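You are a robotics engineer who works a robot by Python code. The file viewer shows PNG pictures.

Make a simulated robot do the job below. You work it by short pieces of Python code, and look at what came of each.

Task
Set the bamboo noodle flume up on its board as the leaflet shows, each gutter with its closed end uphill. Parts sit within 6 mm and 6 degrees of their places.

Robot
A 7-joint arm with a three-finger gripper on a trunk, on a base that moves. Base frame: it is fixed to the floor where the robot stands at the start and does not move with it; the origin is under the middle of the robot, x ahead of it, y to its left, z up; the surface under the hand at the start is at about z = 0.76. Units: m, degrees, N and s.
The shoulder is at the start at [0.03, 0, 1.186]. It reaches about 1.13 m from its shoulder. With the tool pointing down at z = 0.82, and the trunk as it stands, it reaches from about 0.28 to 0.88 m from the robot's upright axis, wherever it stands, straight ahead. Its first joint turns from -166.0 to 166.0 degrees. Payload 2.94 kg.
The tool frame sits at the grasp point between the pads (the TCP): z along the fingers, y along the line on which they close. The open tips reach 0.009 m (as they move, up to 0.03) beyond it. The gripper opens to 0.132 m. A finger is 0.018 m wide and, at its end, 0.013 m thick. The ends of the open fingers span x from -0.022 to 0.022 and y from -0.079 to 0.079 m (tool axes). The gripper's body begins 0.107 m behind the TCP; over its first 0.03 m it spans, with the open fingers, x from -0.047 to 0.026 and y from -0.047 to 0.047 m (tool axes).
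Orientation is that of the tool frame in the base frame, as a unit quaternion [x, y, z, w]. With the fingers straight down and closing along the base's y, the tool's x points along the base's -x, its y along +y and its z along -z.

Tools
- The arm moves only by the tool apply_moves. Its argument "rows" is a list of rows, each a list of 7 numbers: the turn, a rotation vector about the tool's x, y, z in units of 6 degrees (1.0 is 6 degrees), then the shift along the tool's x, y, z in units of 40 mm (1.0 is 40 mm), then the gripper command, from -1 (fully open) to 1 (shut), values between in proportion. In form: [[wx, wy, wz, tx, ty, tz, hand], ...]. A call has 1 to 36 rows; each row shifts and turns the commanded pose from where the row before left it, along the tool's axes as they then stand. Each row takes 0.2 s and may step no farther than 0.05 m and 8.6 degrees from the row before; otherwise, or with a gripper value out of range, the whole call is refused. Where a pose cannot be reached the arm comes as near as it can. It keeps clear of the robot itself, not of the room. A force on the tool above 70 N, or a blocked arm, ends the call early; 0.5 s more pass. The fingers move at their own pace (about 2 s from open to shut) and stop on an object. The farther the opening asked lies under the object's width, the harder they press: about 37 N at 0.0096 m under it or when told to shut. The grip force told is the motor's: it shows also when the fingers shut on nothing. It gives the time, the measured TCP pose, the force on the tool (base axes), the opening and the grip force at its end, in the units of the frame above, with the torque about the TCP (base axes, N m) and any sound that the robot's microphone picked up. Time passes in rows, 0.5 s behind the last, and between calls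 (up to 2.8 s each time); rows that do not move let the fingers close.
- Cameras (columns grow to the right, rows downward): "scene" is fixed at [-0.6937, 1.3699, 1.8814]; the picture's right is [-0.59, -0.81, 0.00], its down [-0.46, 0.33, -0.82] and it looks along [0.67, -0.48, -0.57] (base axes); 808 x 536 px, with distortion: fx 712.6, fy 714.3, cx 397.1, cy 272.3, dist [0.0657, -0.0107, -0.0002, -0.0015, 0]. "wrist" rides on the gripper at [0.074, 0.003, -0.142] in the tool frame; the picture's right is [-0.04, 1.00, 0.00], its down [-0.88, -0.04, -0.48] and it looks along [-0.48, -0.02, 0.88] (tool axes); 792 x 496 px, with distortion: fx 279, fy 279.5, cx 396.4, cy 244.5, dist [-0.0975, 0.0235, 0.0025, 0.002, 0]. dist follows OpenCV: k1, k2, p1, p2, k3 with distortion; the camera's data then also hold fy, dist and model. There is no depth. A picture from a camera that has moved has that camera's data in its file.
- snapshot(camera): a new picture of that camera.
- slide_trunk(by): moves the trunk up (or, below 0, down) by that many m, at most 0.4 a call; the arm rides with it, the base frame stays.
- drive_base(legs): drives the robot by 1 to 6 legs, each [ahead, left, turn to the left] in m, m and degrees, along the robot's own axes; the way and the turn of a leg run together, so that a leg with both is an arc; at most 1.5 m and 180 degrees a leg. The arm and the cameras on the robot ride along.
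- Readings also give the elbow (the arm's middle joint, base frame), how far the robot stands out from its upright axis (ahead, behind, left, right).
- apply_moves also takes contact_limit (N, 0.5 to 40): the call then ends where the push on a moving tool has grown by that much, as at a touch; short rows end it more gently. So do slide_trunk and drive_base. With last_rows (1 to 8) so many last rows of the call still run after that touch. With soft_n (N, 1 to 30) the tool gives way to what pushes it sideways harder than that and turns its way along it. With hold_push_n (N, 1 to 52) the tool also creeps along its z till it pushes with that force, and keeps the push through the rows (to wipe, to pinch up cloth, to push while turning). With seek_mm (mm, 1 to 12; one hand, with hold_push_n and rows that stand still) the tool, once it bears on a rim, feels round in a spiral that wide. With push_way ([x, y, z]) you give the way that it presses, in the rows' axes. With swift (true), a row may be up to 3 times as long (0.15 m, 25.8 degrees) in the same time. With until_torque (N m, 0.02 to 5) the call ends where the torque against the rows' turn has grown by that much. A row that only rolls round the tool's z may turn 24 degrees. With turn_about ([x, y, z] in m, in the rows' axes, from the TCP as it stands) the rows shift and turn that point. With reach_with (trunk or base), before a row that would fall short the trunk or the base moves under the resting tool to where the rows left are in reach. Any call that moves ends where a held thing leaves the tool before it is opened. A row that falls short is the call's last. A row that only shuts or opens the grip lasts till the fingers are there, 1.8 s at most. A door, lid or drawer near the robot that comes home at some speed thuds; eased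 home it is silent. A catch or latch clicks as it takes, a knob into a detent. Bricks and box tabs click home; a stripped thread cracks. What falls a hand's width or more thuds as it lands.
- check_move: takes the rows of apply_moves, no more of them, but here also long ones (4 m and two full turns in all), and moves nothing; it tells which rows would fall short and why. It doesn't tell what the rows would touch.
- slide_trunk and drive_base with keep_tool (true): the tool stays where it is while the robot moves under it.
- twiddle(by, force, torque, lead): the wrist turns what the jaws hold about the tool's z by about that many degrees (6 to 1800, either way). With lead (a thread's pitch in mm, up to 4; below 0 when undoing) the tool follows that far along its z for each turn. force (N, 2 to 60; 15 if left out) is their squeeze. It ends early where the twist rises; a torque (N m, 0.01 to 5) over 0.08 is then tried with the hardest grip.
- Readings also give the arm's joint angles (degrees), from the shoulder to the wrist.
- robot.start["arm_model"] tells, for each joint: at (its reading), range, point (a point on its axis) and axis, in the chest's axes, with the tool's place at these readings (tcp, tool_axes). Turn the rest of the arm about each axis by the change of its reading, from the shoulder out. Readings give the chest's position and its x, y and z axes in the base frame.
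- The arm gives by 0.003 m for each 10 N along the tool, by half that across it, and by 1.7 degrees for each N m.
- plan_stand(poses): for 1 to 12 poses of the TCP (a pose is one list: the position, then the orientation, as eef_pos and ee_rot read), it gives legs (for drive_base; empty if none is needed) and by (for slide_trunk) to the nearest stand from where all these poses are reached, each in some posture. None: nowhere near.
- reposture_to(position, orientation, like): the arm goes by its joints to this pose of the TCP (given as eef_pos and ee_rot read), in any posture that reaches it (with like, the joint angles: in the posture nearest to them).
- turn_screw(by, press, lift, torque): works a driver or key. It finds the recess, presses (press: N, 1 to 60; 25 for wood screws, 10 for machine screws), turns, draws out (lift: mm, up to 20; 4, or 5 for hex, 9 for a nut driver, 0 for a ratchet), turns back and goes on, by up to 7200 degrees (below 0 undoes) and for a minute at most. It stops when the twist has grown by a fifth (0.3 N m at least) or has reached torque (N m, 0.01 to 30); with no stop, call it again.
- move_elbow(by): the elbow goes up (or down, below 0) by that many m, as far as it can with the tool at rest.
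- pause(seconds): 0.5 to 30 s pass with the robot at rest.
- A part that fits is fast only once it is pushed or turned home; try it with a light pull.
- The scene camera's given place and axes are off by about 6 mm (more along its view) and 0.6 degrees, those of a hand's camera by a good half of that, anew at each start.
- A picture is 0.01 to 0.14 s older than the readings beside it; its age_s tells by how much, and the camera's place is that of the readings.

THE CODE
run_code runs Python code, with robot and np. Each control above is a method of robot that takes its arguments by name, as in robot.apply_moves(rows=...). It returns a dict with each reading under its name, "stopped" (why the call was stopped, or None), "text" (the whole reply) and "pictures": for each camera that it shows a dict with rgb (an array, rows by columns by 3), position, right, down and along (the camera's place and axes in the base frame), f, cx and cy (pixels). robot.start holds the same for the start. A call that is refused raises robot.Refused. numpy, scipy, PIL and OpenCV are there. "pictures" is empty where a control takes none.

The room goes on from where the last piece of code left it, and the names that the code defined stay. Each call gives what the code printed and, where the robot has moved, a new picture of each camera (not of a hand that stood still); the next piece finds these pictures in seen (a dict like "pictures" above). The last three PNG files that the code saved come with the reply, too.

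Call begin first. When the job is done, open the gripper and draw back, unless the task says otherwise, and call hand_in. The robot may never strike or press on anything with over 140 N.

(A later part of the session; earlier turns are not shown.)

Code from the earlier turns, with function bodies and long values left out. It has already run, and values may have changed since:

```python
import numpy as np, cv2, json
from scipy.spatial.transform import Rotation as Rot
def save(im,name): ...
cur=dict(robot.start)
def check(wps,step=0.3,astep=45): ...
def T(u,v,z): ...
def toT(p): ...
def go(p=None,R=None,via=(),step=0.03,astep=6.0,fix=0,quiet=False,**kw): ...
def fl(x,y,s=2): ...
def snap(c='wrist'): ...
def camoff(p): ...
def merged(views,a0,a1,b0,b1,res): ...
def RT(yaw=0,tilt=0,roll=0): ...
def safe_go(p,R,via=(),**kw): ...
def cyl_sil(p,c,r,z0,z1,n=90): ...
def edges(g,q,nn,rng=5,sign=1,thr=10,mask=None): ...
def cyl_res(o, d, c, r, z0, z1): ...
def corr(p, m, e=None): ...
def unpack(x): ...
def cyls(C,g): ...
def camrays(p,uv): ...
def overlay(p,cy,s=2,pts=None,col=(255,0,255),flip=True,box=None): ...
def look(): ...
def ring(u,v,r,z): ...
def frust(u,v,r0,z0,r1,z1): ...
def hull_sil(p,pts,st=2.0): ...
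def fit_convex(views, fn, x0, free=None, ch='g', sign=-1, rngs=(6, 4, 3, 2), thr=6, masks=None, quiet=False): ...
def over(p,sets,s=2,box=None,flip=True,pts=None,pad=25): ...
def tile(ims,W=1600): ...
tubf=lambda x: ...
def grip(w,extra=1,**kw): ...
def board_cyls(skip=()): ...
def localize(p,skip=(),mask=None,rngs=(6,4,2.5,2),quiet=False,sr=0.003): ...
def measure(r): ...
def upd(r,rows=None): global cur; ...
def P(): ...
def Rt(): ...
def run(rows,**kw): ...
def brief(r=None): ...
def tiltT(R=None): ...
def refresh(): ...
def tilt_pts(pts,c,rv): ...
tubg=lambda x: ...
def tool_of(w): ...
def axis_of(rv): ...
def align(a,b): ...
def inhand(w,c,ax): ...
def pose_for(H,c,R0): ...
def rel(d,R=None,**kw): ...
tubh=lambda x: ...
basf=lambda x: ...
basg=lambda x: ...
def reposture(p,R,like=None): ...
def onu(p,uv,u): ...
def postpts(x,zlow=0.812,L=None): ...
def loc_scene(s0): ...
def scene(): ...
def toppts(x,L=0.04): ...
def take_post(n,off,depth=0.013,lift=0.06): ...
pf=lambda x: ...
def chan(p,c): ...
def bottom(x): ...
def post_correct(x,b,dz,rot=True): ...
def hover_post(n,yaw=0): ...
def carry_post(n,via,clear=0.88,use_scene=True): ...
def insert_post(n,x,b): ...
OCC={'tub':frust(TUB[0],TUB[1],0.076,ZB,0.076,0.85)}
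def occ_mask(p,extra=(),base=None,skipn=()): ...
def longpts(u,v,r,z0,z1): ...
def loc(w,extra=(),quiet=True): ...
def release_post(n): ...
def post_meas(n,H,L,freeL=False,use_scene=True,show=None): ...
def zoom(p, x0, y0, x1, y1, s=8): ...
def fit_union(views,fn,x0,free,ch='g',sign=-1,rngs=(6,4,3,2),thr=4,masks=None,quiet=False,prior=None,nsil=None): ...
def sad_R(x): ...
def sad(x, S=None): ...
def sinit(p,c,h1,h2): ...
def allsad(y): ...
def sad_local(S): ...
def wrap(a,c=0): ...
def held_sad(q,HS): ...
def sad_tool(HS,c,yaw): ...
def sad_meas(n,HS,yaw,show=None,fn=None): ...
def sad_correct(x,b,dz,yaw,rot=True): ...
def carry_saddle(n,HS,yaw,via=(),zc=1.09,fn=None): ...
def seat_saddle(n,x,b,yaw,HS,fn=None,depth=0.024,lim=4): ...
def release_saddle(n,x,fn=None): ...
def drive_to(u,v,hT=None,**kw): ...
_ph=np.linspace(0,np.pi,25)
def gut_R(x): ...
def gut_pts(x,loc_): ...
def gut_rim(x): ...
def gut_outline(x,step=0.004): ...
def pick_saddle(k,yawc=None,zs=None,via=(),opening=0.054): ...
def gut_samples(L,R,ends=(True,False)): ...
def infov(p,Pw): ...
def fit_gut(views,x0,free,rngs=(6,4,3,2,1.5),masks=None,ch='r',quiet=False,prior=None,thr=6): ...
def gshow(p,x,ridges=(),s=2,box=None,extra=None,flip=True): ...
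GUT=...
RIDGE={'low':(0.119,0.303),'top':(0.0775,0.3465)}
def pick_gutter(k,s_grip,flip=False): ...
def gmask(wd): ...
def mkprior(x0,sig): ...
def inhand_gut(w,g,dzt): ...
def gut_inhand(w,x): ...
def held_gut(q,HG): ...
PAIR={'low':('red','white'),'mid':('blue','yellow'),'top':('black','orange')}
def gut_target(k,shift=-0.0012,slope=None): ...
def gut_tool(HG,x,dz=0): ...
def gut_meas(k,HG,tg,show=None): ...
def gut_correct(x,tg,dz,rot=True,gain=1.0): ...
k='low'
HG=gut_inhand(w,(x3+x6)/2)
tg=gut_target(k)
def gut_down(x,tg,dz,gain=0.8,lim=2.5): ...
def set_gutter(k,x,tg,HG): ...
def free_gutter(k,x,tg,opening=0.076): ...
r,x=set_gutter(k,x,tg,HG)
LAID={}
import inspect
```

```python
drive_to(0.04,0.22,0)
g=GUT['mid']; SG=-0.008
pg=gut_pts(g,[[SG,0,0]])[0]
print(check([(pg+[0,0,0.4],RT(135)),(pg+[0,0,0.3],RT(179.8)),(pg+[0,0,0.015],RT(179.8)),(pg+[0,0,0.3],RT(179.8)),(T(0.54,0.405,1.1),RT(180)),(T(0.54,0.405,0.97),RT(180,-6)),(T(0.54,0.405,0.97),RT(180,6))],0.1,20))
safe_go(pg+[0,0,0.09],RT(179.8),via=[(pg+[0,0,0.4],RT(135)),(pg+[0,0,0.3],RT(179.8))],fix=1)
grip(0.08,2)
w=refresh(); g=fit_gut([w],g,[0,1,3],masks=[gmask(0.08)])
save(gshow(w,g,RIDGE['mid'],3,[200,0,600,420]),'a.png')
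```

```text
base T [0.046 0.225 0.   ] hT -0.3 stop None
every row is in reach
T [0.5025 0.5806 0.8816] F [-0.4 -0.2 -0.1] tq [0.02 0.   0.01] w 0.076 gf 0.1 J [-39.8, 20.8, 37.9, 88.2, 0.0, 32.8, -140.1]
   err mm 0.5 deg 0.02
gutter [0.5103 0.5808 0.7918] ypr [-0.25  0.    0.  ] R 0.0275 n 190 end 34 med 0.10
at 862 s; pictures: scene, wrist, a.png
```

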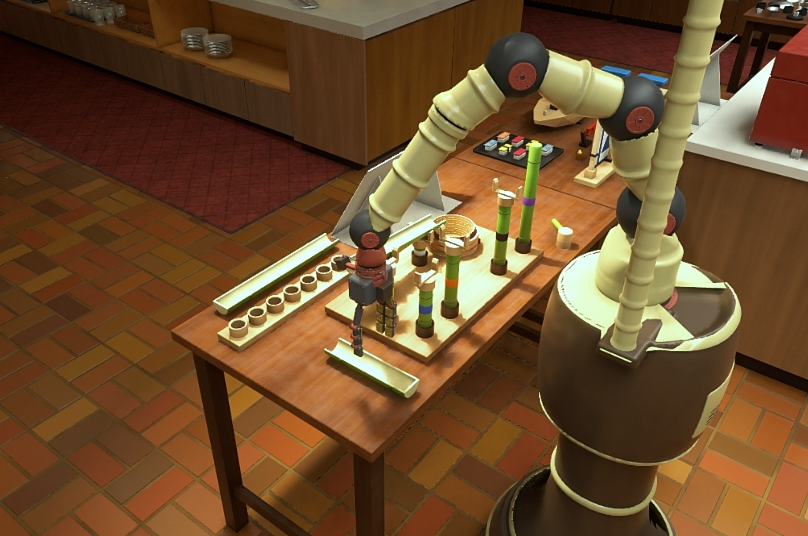

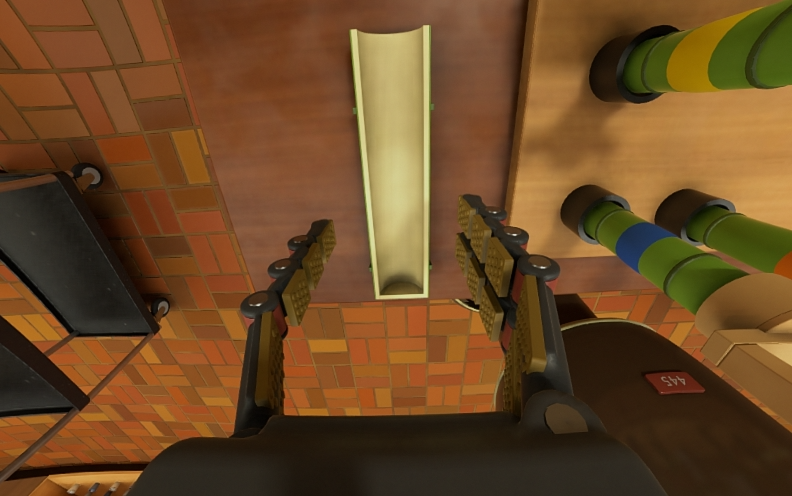

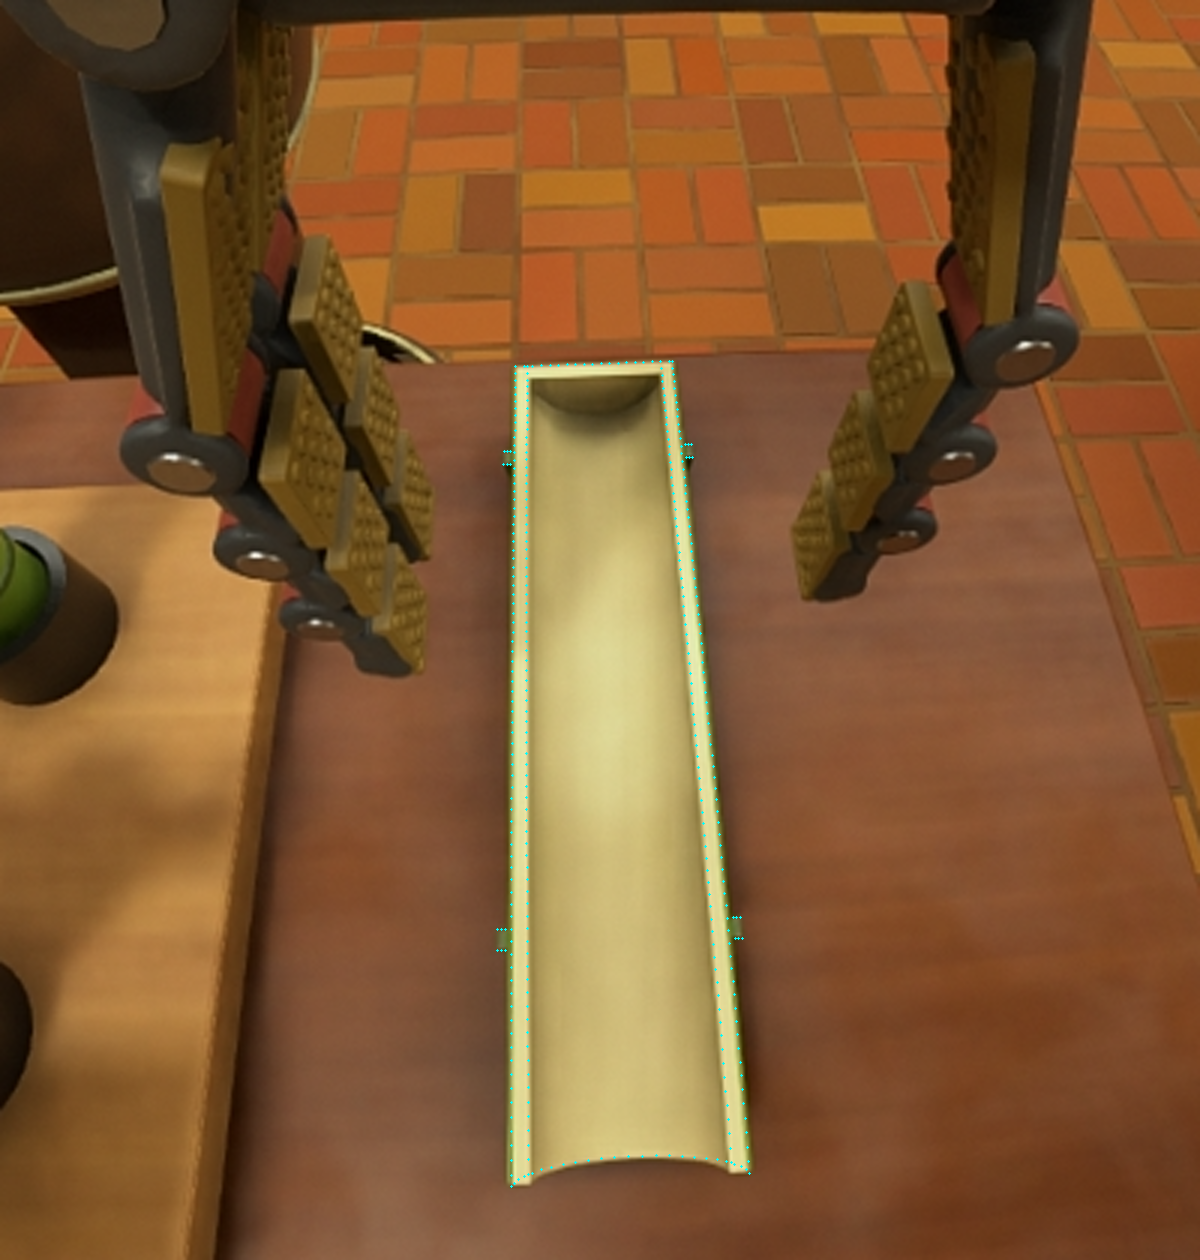

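```python
GUT['mid']=g
tp,tR=tool_of(w); off=gut_pts(g,[[SG,0,0]])[0]-tp; off[2]=0; print(np.round(toT(off)*1000,1))
yaw=np.degrees(g[3])+180
go(P()+off+[0,0,-0.03],RT(yaw),step=0.01,quiet=True)
r=go(np.r_[P()[:2],g[2]+0.0155],RT(yaw),step=0.005,contact_limit=3); assert not r['stopped']
w0=refresh(); g0=fit_gut([w0],g,[0,1,3],masks=[gmask(0.08)],prior=mkprior(g,[.005,.005,.01,.1,.1,.1]))
grip(0.049,3); brief(); zg=P()[2]
r=rel([0,0,0.03],step=0.005)
w=refresh()
x3,x6,x7=inhand_gut(w,g0,0.7918-zg)
HG=gut_inhand(w,(x3+x6)/2); print(np.round(HG[0]*1000,1),np.round(HG[1].as_euler('xyz',degrees=True),2))
save(gshow(w,x6,RIDGE['mid'],3,[200,0,600,420]),'a.png')
```

```text
[-1.  -1.4  0. ]
T [0.5026 0.5804 0.8074] F [ 0.  -0.5  0.4] tq [-0.02  0.01  0.03] w 0.0799 gf 0.0 J [-39.8, 27.6, 40.5, 84.8, -0.1, 26.5, -140.0]
   err mm 1.0 deg 0.14
gutter [0.5103 0.5811 0.7918] ypr [-0.3  0.   0. ] R 0.0275 n 193 end 34 med 0.15
T [0.5027 0.5807 0.8082] F [-0.3 -0.2 -0.3] tq [ 0.04 -0.02  0.01] w 0.0566 gf 21.7 J [-39.8, 27.6, 40.5, 84.8, -0.2, 26.7, -139.9]
T [0.5024 0.5801 0.8381] F [ 0.5 -0.  -0.6] tq [ 0.01 -0.03  0.01] w 0.0566 gf 21.6 J [-39.8, 24.6, 39.6, 86.5, -0.1, 29.0, -139.9]
   err mm 0.6 deg 0.04
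gutter [0.5091 0.5807 0.8216] ypr [-0.61  0.    0.  ] R 0.0275 n 156 end 34 med 0.19
gutter [0.5089 0.5808 0.8216] ypr [-0.61 -0.11 -0.27] R 0.0275 n 156 end 34 med 0.19
gutter [0.5074 0.5811 0.8192] ypr [-0.42  0.45 -0.22] R 0.0275 n 158 end 34 med 0.10
[ 6.8  0.2 16.4] [ 1.7981e+02 -4.0000e-02  2.4000e-01]
at 869 s; pictures: scene, wrist, a.png
```

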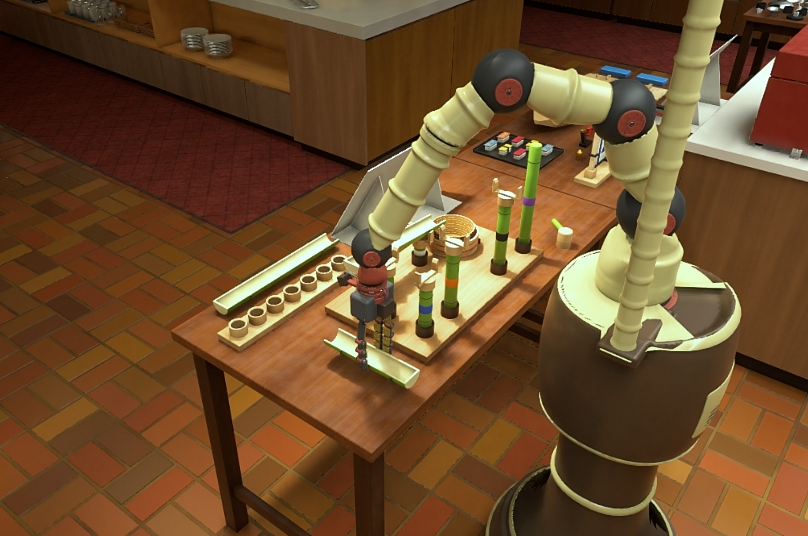

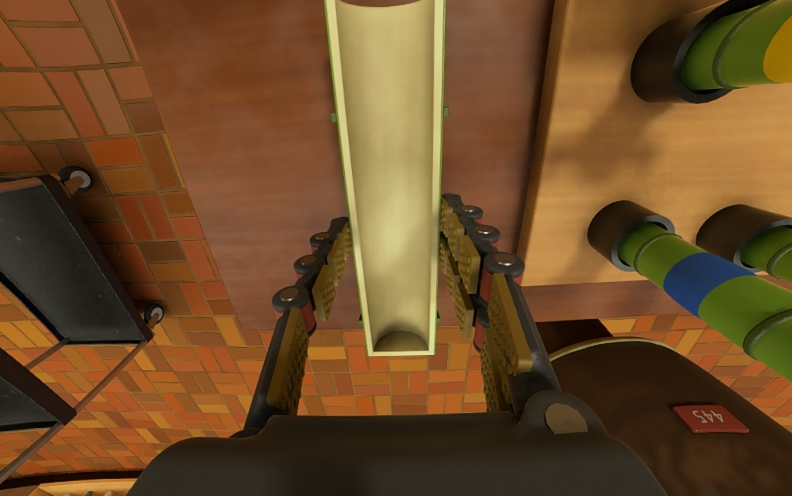

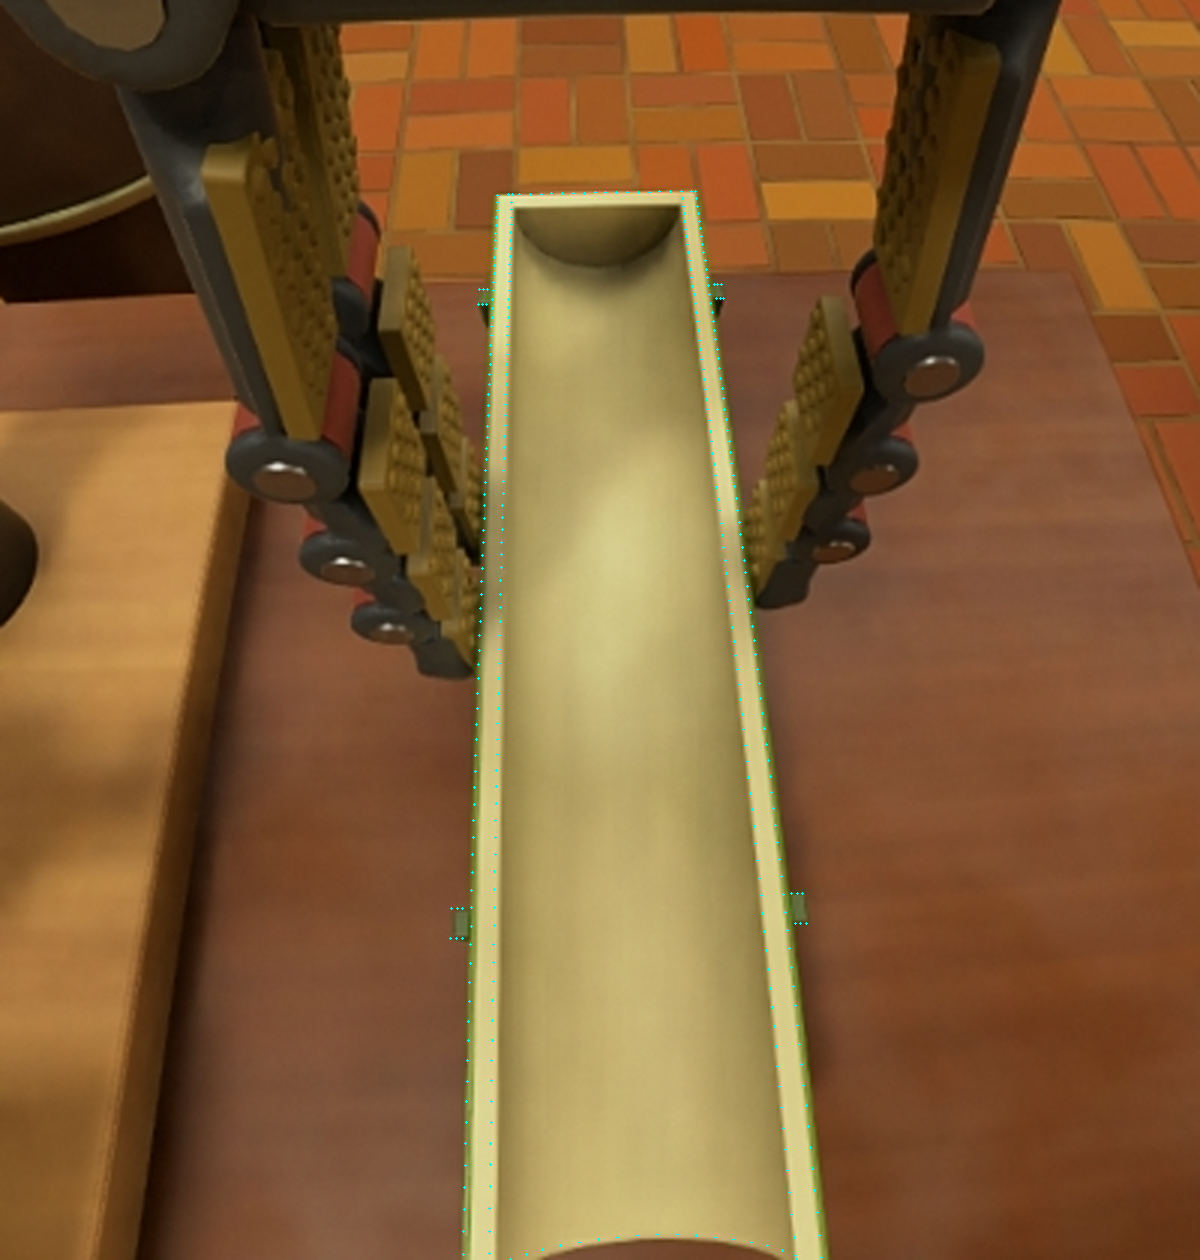

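```python
HG=(HG[0]+np.array([0.0004,0,0]),)+HG[1:]
tg=gut_target('mid'); print(np.round(tg[:3],4),np.round(np.degrees(tg[3:6]),2))
p,R=gut_tool(HG,tg,0.05); print(np.round(toT(p),4))
safe_go(p,R,via=[(np.r_[P()[:2],1.09],Rt()),(np.r_[p[:2],1.09],R)],step=0.02,fix=1)
x,q=gut_meas('mid',HG,tg,'a.png')
x3,x6,x7=inhand_gut(q,x,x[2]-tool_of(q)[0][2])
```

```text
[0.5506 0.4048 0.9712] [-0.02  6.26  0.  ]
[0.5452 0.4049 1.0383]
T [0.5455 0.4048 1.0383] F [-0.2 -0.4 -1.1] tq [ 0.01 -0.01 -0.01] w 0.0566 gf 21.5 J [-19.7, 6.5, 31.3, 95.2, 3.0, 52.2, -162.5]
   err mm 0.3 deg 0.22
loc: cam shift T mm [-0.1 -0.3  0.7] rot T deg [-0.    0.01  0.31] tcp-eef [ 0.1 -0.2  0.1] n 92 med 0.06
along(down+), across, up mm [ 0.6 -0.1 50.4] ypr err [ 0.19 -0.23  0.2 ]
gutter [0.5506 0.4045 1.0216] ypr [0.29 6.02 0.2 ] R 0.0275 n 143 end 34 med 0.12
gutter [0.5503 0.4045 1.0216] ypr [0.27 5.89 0.01] R 0.0275 n 142 end 34 med 0.12
gutter [0.5501 0.4049 1.0196] ypr [ 0.5   6.9  -0.06] R 0.0275 n 158 end 34 med 0.13
at 875 s; pictures: scene, wrist, a.png
```

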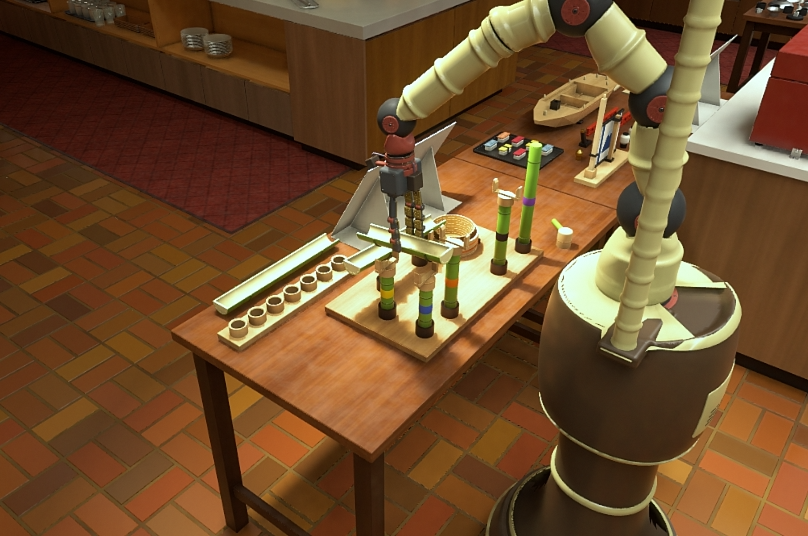

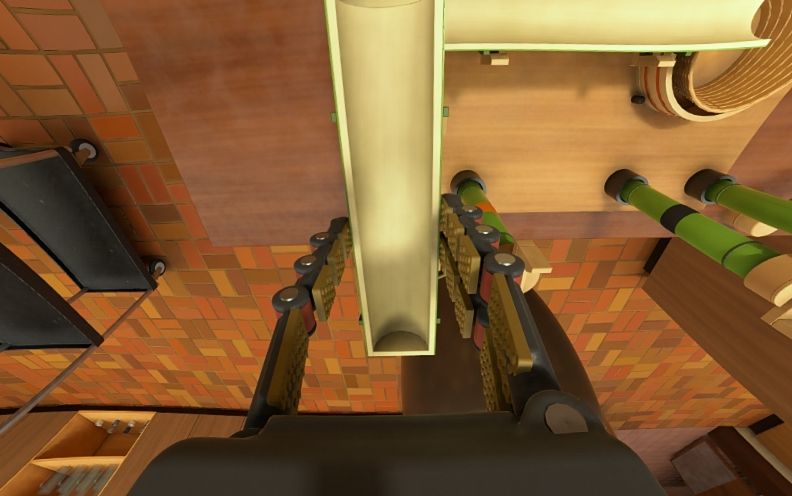

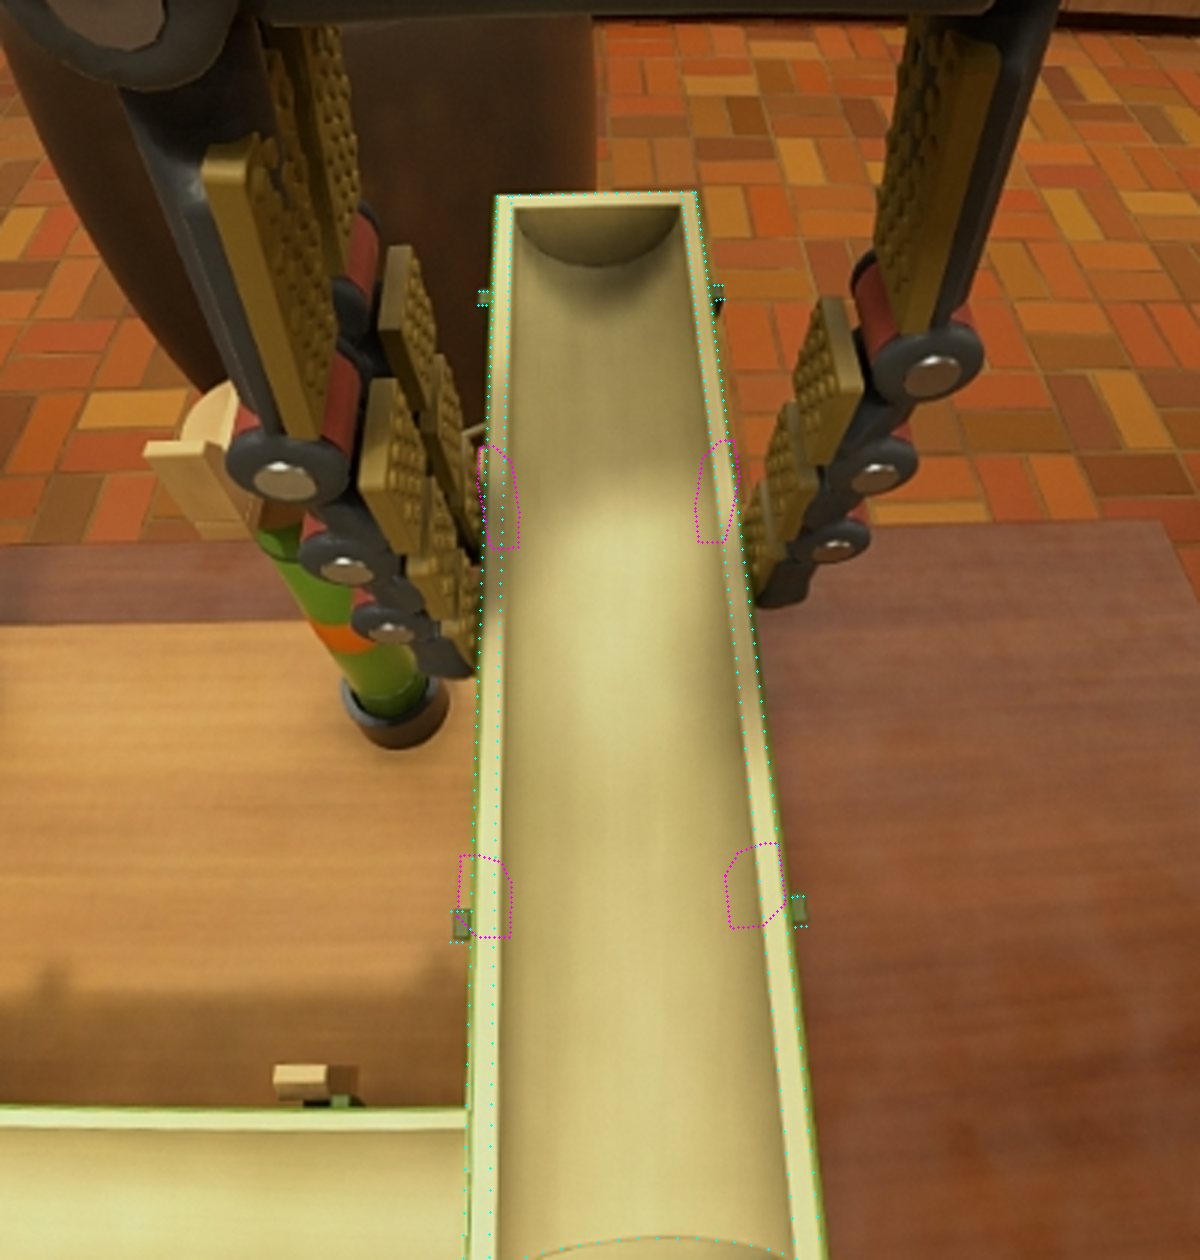

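```python
gut_correct(x,tg,0.04)
x,q=gut_meas('mid',HG,tg)
r=gut_down(x,tg,0.018); assert not r['stopped']
x,q=gut_meas('mid',HG,tg,'a.png')
r=gut_down(x,tg,0.008); brief(); print(r['stopped'])
x,q=gut_meas('mid',HG,tg,'b.png')
```

```text
loc: cam shift T mm [-0.4 -0.9  0.8] rot T deg [-0.12  0.04 -0.1 ] tcp-eef [ 0.3  0.4 -0.8] n 112 med 0.07
along(down+), across, up mm [-0.3  0.3 38.5] ypr err [-0.14 -0.07  0.07]
loc: cam shift T mm [-0.7 -1.1 -0.6] rot T deg [0.02 0.01 0.01] tcp-eef [ 0.2  0.2 -0.7] n 123 med 0.06
along(down+), across, up mm [ 0.6  1.  18.3] ypr err [-0.14 -0.1   0.06]
T [0.5453 0.4049 0.9965] F [-0.2 -0.2 -0.5] tq [-0.02 -0.    0.02] w 0.0566 gf 22.0 J [-19.8, 9.0, 33.5, 95.1, 3.2, 47.8, -162.7]
None
loc: cam shift T mm [-0.  -0.6 -1.4] rot T deg [ 0.02 -0.01 -0.  ] tcp-eef [-0.  -0.   0.2] n 111 med 0.07
along(down+), across, up mm [-0.6 -0.2  8.4] ypr err [-0.13 -0.04  0.04]
at 879 s; pictures: scene, wrist, a.png, b.png
```

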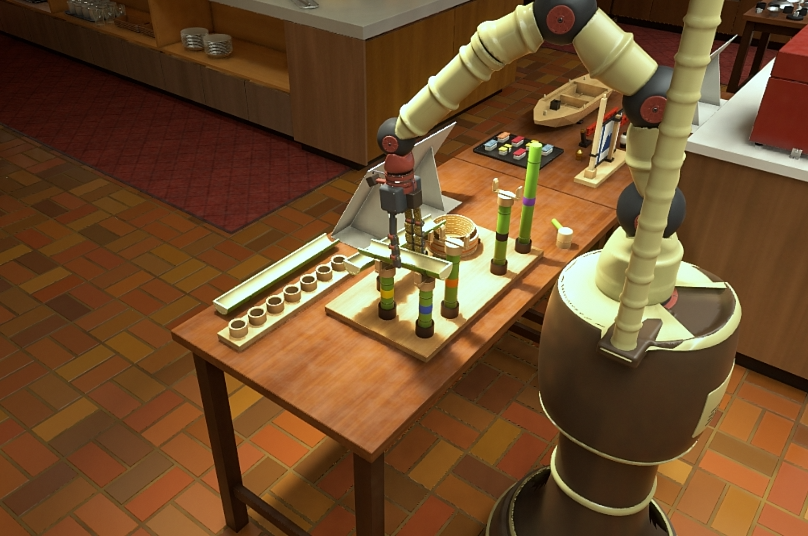

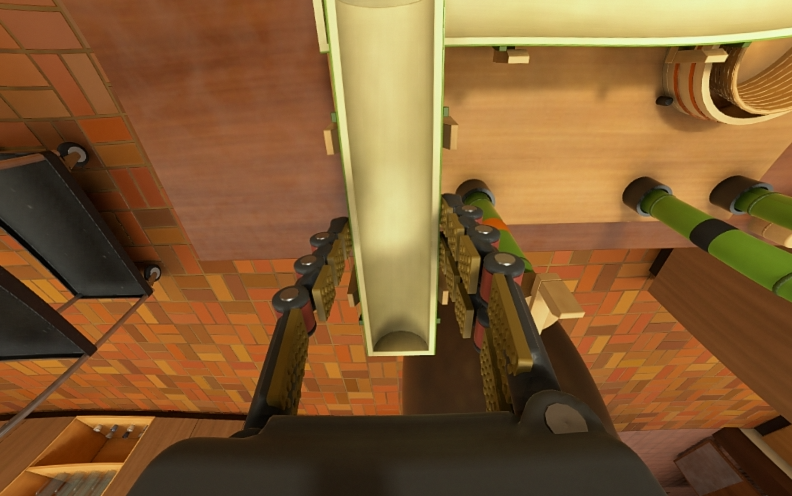

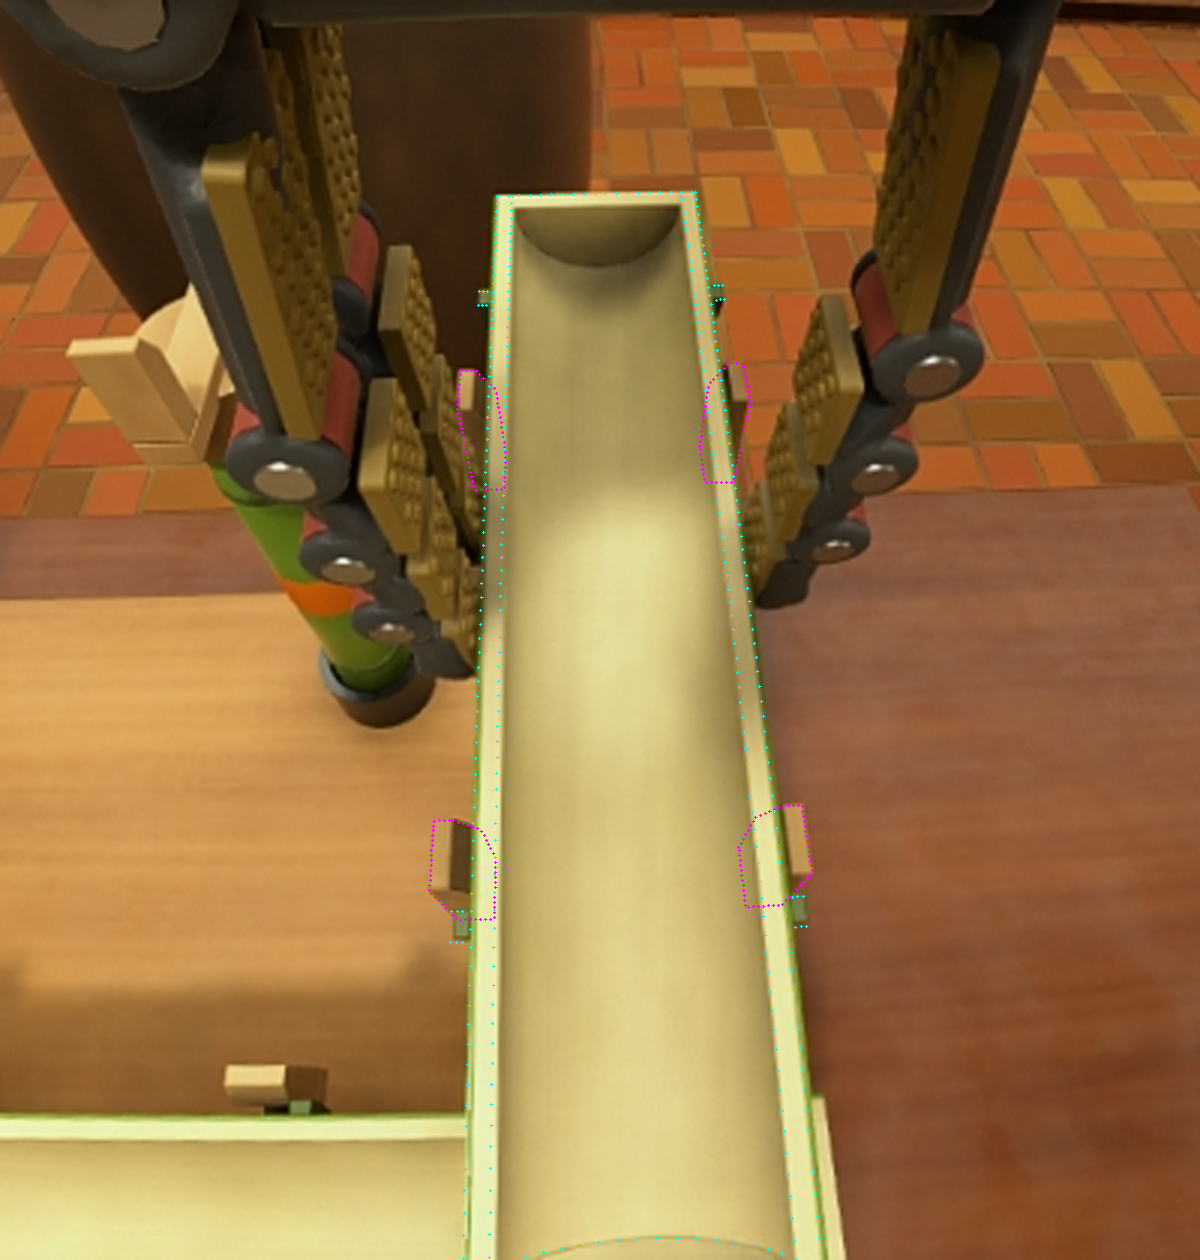

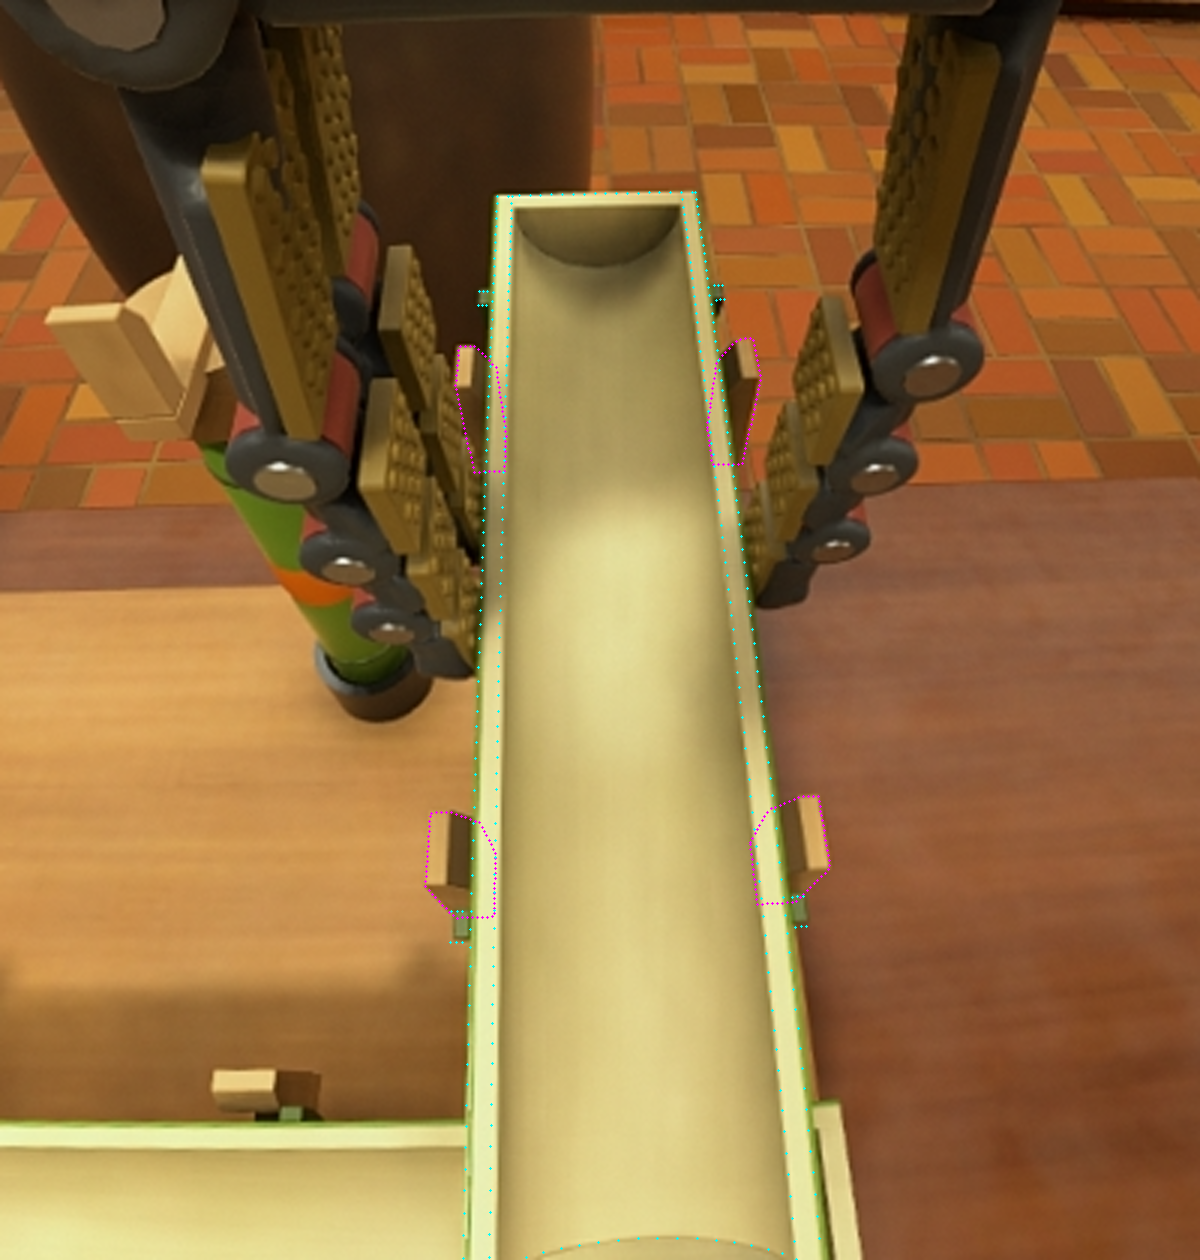

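```python
r,x=set_gutter('mid',x,tg,HG); print(r['stopped'])
x,q=gut_meas('mid',HG,tg,'a.png')
x3,x6,x7=inhand_gut(q,x,x[2]-tool_of(q)[0][2])
```

```text
STOPPED stopped in row 10: the force on the tool changed by as much as was asked; the commanded pose now lies on the row's line, as far along as the tool got
T [0.5449 0.4063 0.9895] F [-0.3  0.3 -0.3] tq [ 0.   -0.05  0.01] w 0.0566 gf 21.5 J [-19.8, 9.5, 33.9, 95.0, 3.2, 46.9, -162.7]
   err mm 5.5 deg 0.15
loc: cam shift T mm [ 1.1 -1.1 -0.6] rot T deg [ 0.01 -0.02  0.03] tcp-eef [ 0.9 -1.  -0.1] n 106 med 0.05
along(down+), across, up mm [0.2 0.6 1.4] ypr err [-0.14 -0.17  0.1 ]
stopped in row 10: the force on the tool changed by as much as was asked; the commanded pose now lies on the row's line, as far along as the tool got
loc: cam shift T mm [ 1.2 -1.1 -0.6] rot T deg [ 0.01 -0.01  0.03] tcp-eef [ 0.9 -1.  -0.1] n 107 med 0.05
along(down+), across, up mm [0.2 0.6 1.4] ypr err [-0.14 -0.17  0.1 ]
gutter [0.5503 0.4052 0.9726] ypr [-0.09  6.09  0.1 ] R 0.0275 n 149 end 34 med 0.14
gutter [0.5502 0.4052 0.9726] ypr [-0.09  6.05 -0.03] R 0.0275 n 148 end 34 med 0.14
gutter [0.5502 0.4056 0.9709] ypr [ 0.12  6.97 -0.12] R 0.0275 n 158 end 34 med 0.15
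at 882 s; pictures: scene, wrist, a.png
```

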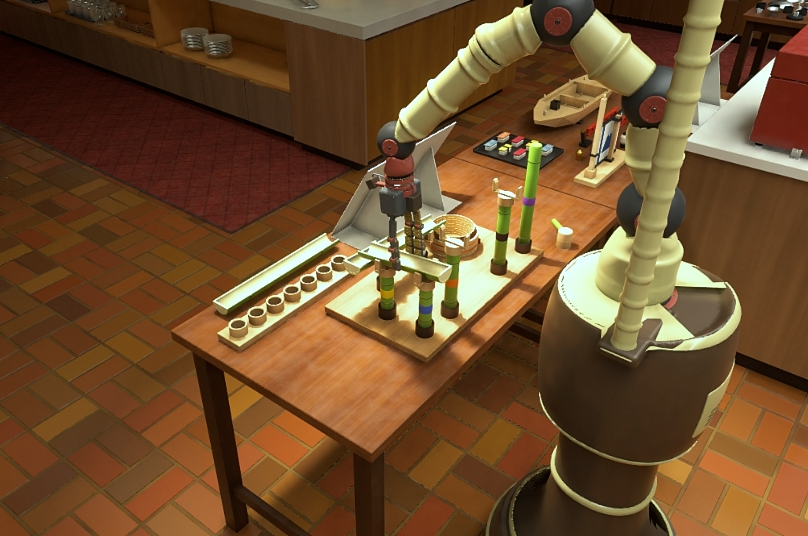

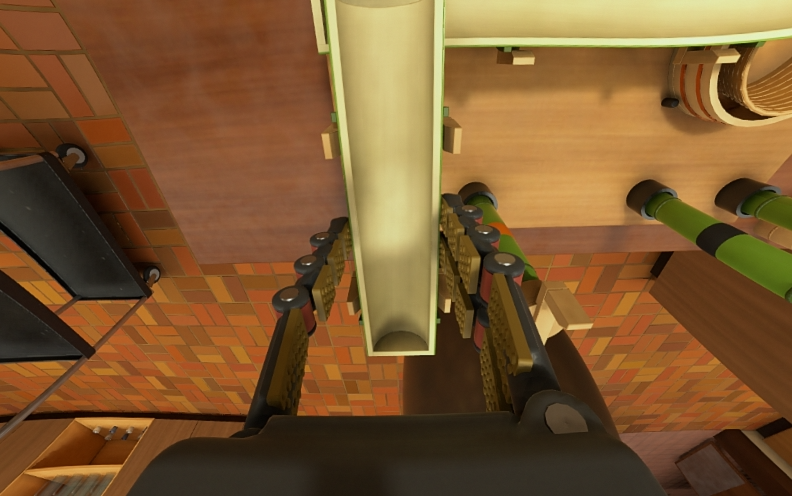

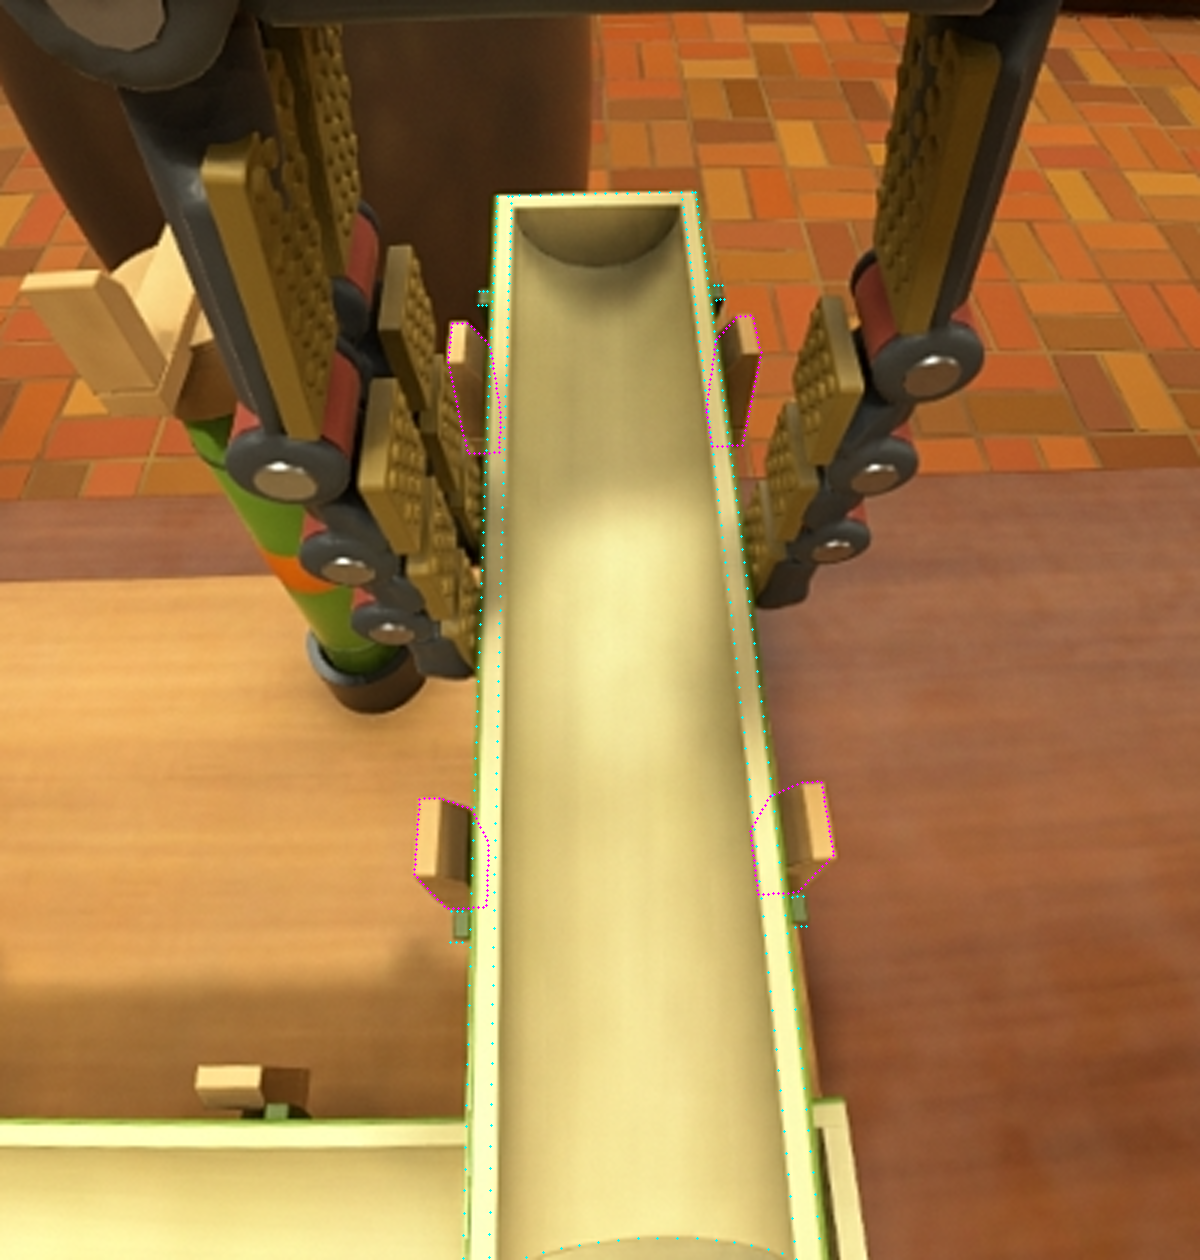

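```python
go(P()+T(0,-0.0004,-0.0012),Rt(),step=0.001)
x,q=gut_meas('mid',HG,tg)
LAID['mid']=free_gutter('mid',x,tg)
brief()
```

```text
T [0.5448 0.4056 0.9889] F [-0.6 -0.3  3.6] tq [ 0.05 -0.07  0.03] w 0.0566 gf 21.7 J [-19.7, 9.4, 34.0, 95.1, 3.2, 46.7, -162.9]
   err mm 0.5 deg 0.09
loc: cam shift T mm [-0.1 -1.3 -0.3] rot T deg [-0.   -0.    0.01] tcp-eef [0.3 0.1 0.1] n 110 med 0.06
along(down+), across, up mm [ 0.1 -0.4  1.5] ypr err [-0.11 -0.39  0.19]
loc: cam shift T mm [-1.3 -1.6 -0.6] rot T deg [0.03 0.01 0.04] tcp-eef [-1.6  1.2 -0.8] n 106 med 0.09
gutter [0.5515 0.4045 0.9726] ypr [-0.08  5.87 -0.73] R 0.0275 n 190 end 34 med 0.25
off nominal: along, across, up [-0.2 -0.3  1.6]
T [0.5455 0.404  1.0576] F [-0.1  0.4 -0.3] tq [0.   0.   0.06] w 0.0754 gf 0.0 J [-19.7, 5.4, 30.3, 95.1, 2.8, 54.5, -162.3]
at 887 s; pictures: scene, wrist, b.png
```

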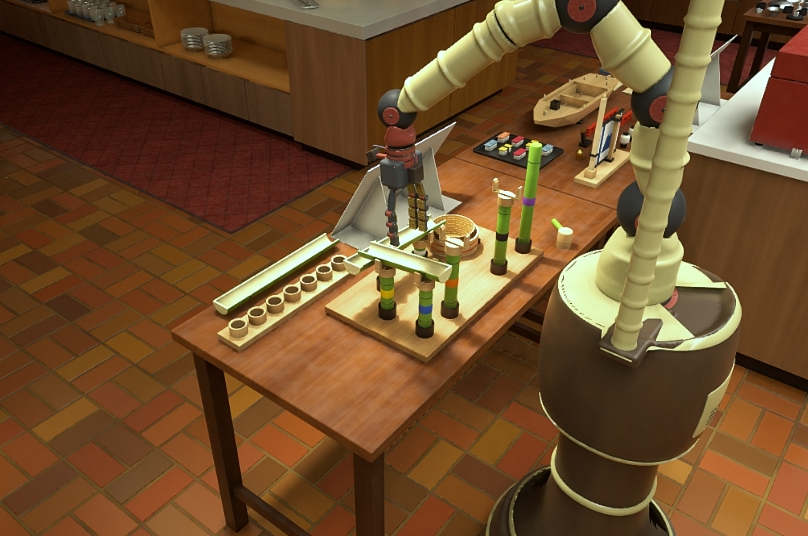

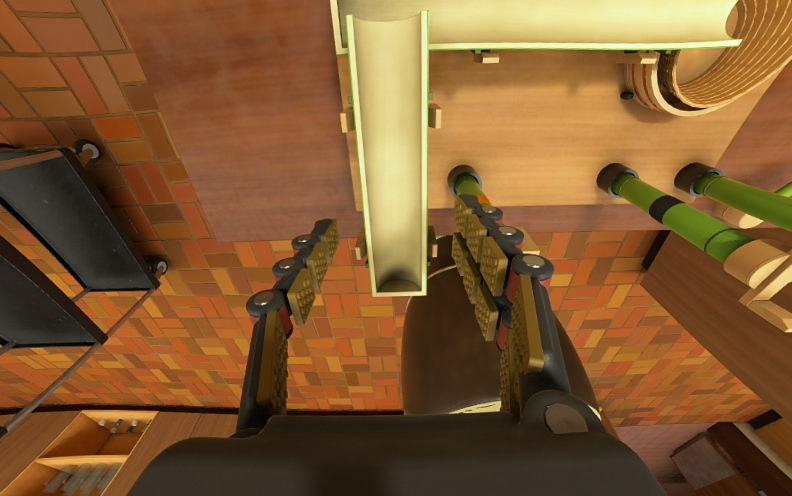

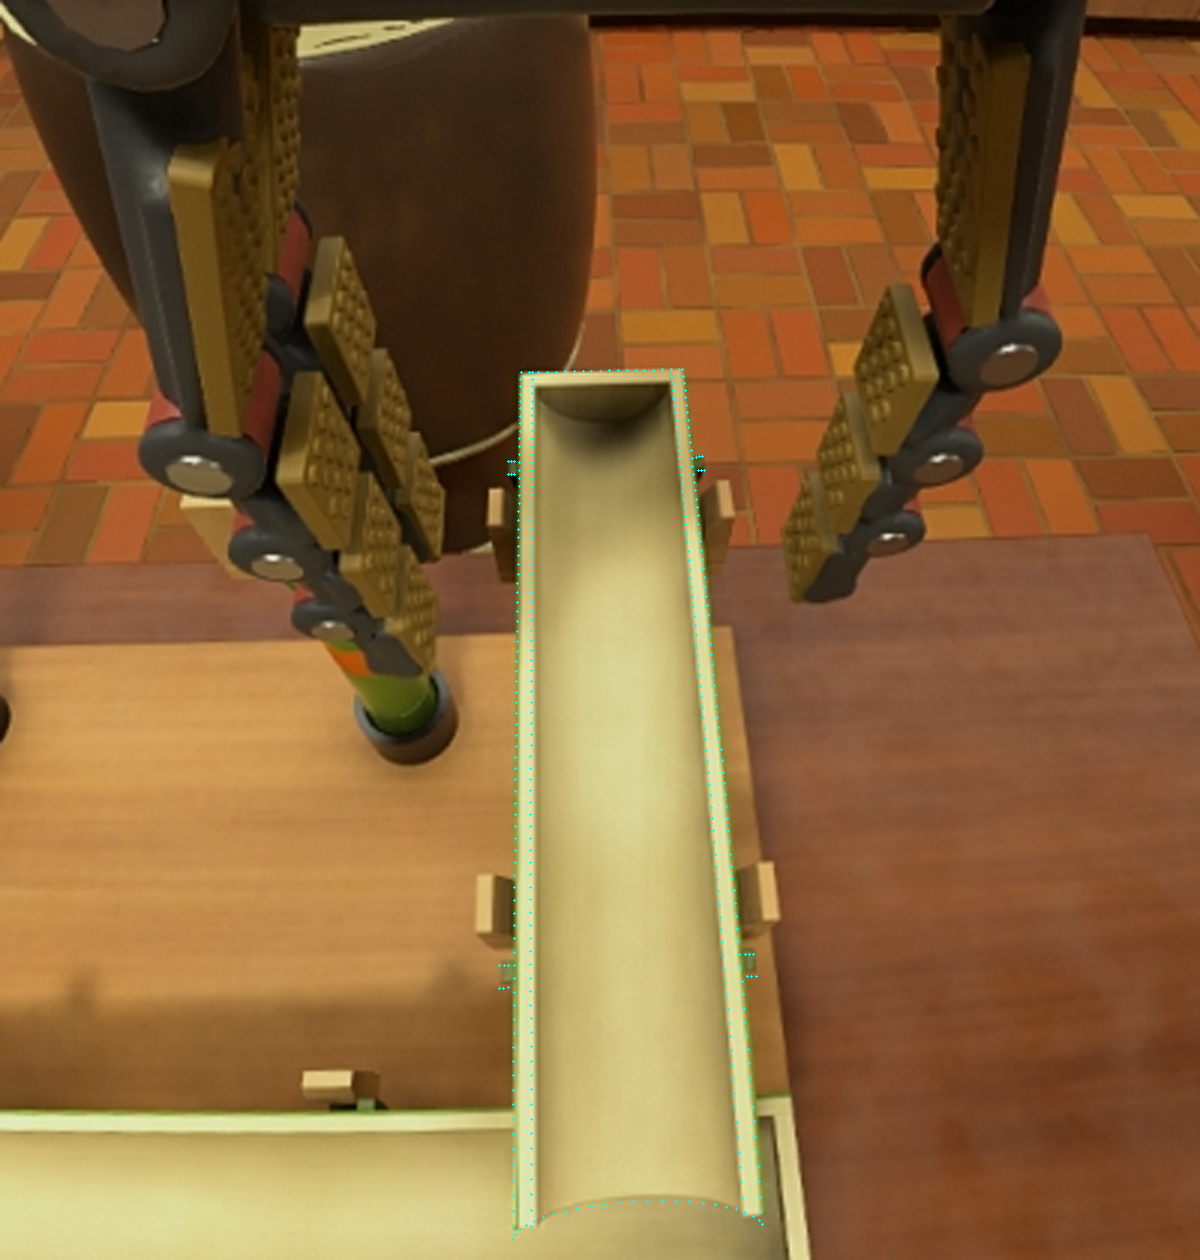

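```python
safe_go(T(0.53,0.225,1.24),RT(0),via=[(P()+[0,0,0.18],Rt()),(T(0.54,0.32,1.24),RT(90))])
drive_to(0.03,1.11)
drive_to(0.74,1.11,-90)
brief()
```

```text
T [0.5312 0.2235 1.2406] F [0.4 0.5 0.8] tq [ 0.02 -0.01  0.02] w 0.0754 gf 0.1 J [0.0, -8.9, 21.5, 97.9, 0.0, 69.8, 0.1]
   err mm 2.0 deg 0.51
base T [0.026 1.127 0.   ] hT 0.3 stop None
base T [0.73  1.107 0.   ] hT -89.5 stop None
T [0.734  0.6155 1.2418] F [ 0.3  0.1 -0.5] tq [-0.01 -0.05  0.02] w 0.0754 gf 0.1 J [-0.1, -8.9, 21.5, 97.9, 0.1, 69.8, -0.1]
at 910 s; pictures: scene, wrist
```

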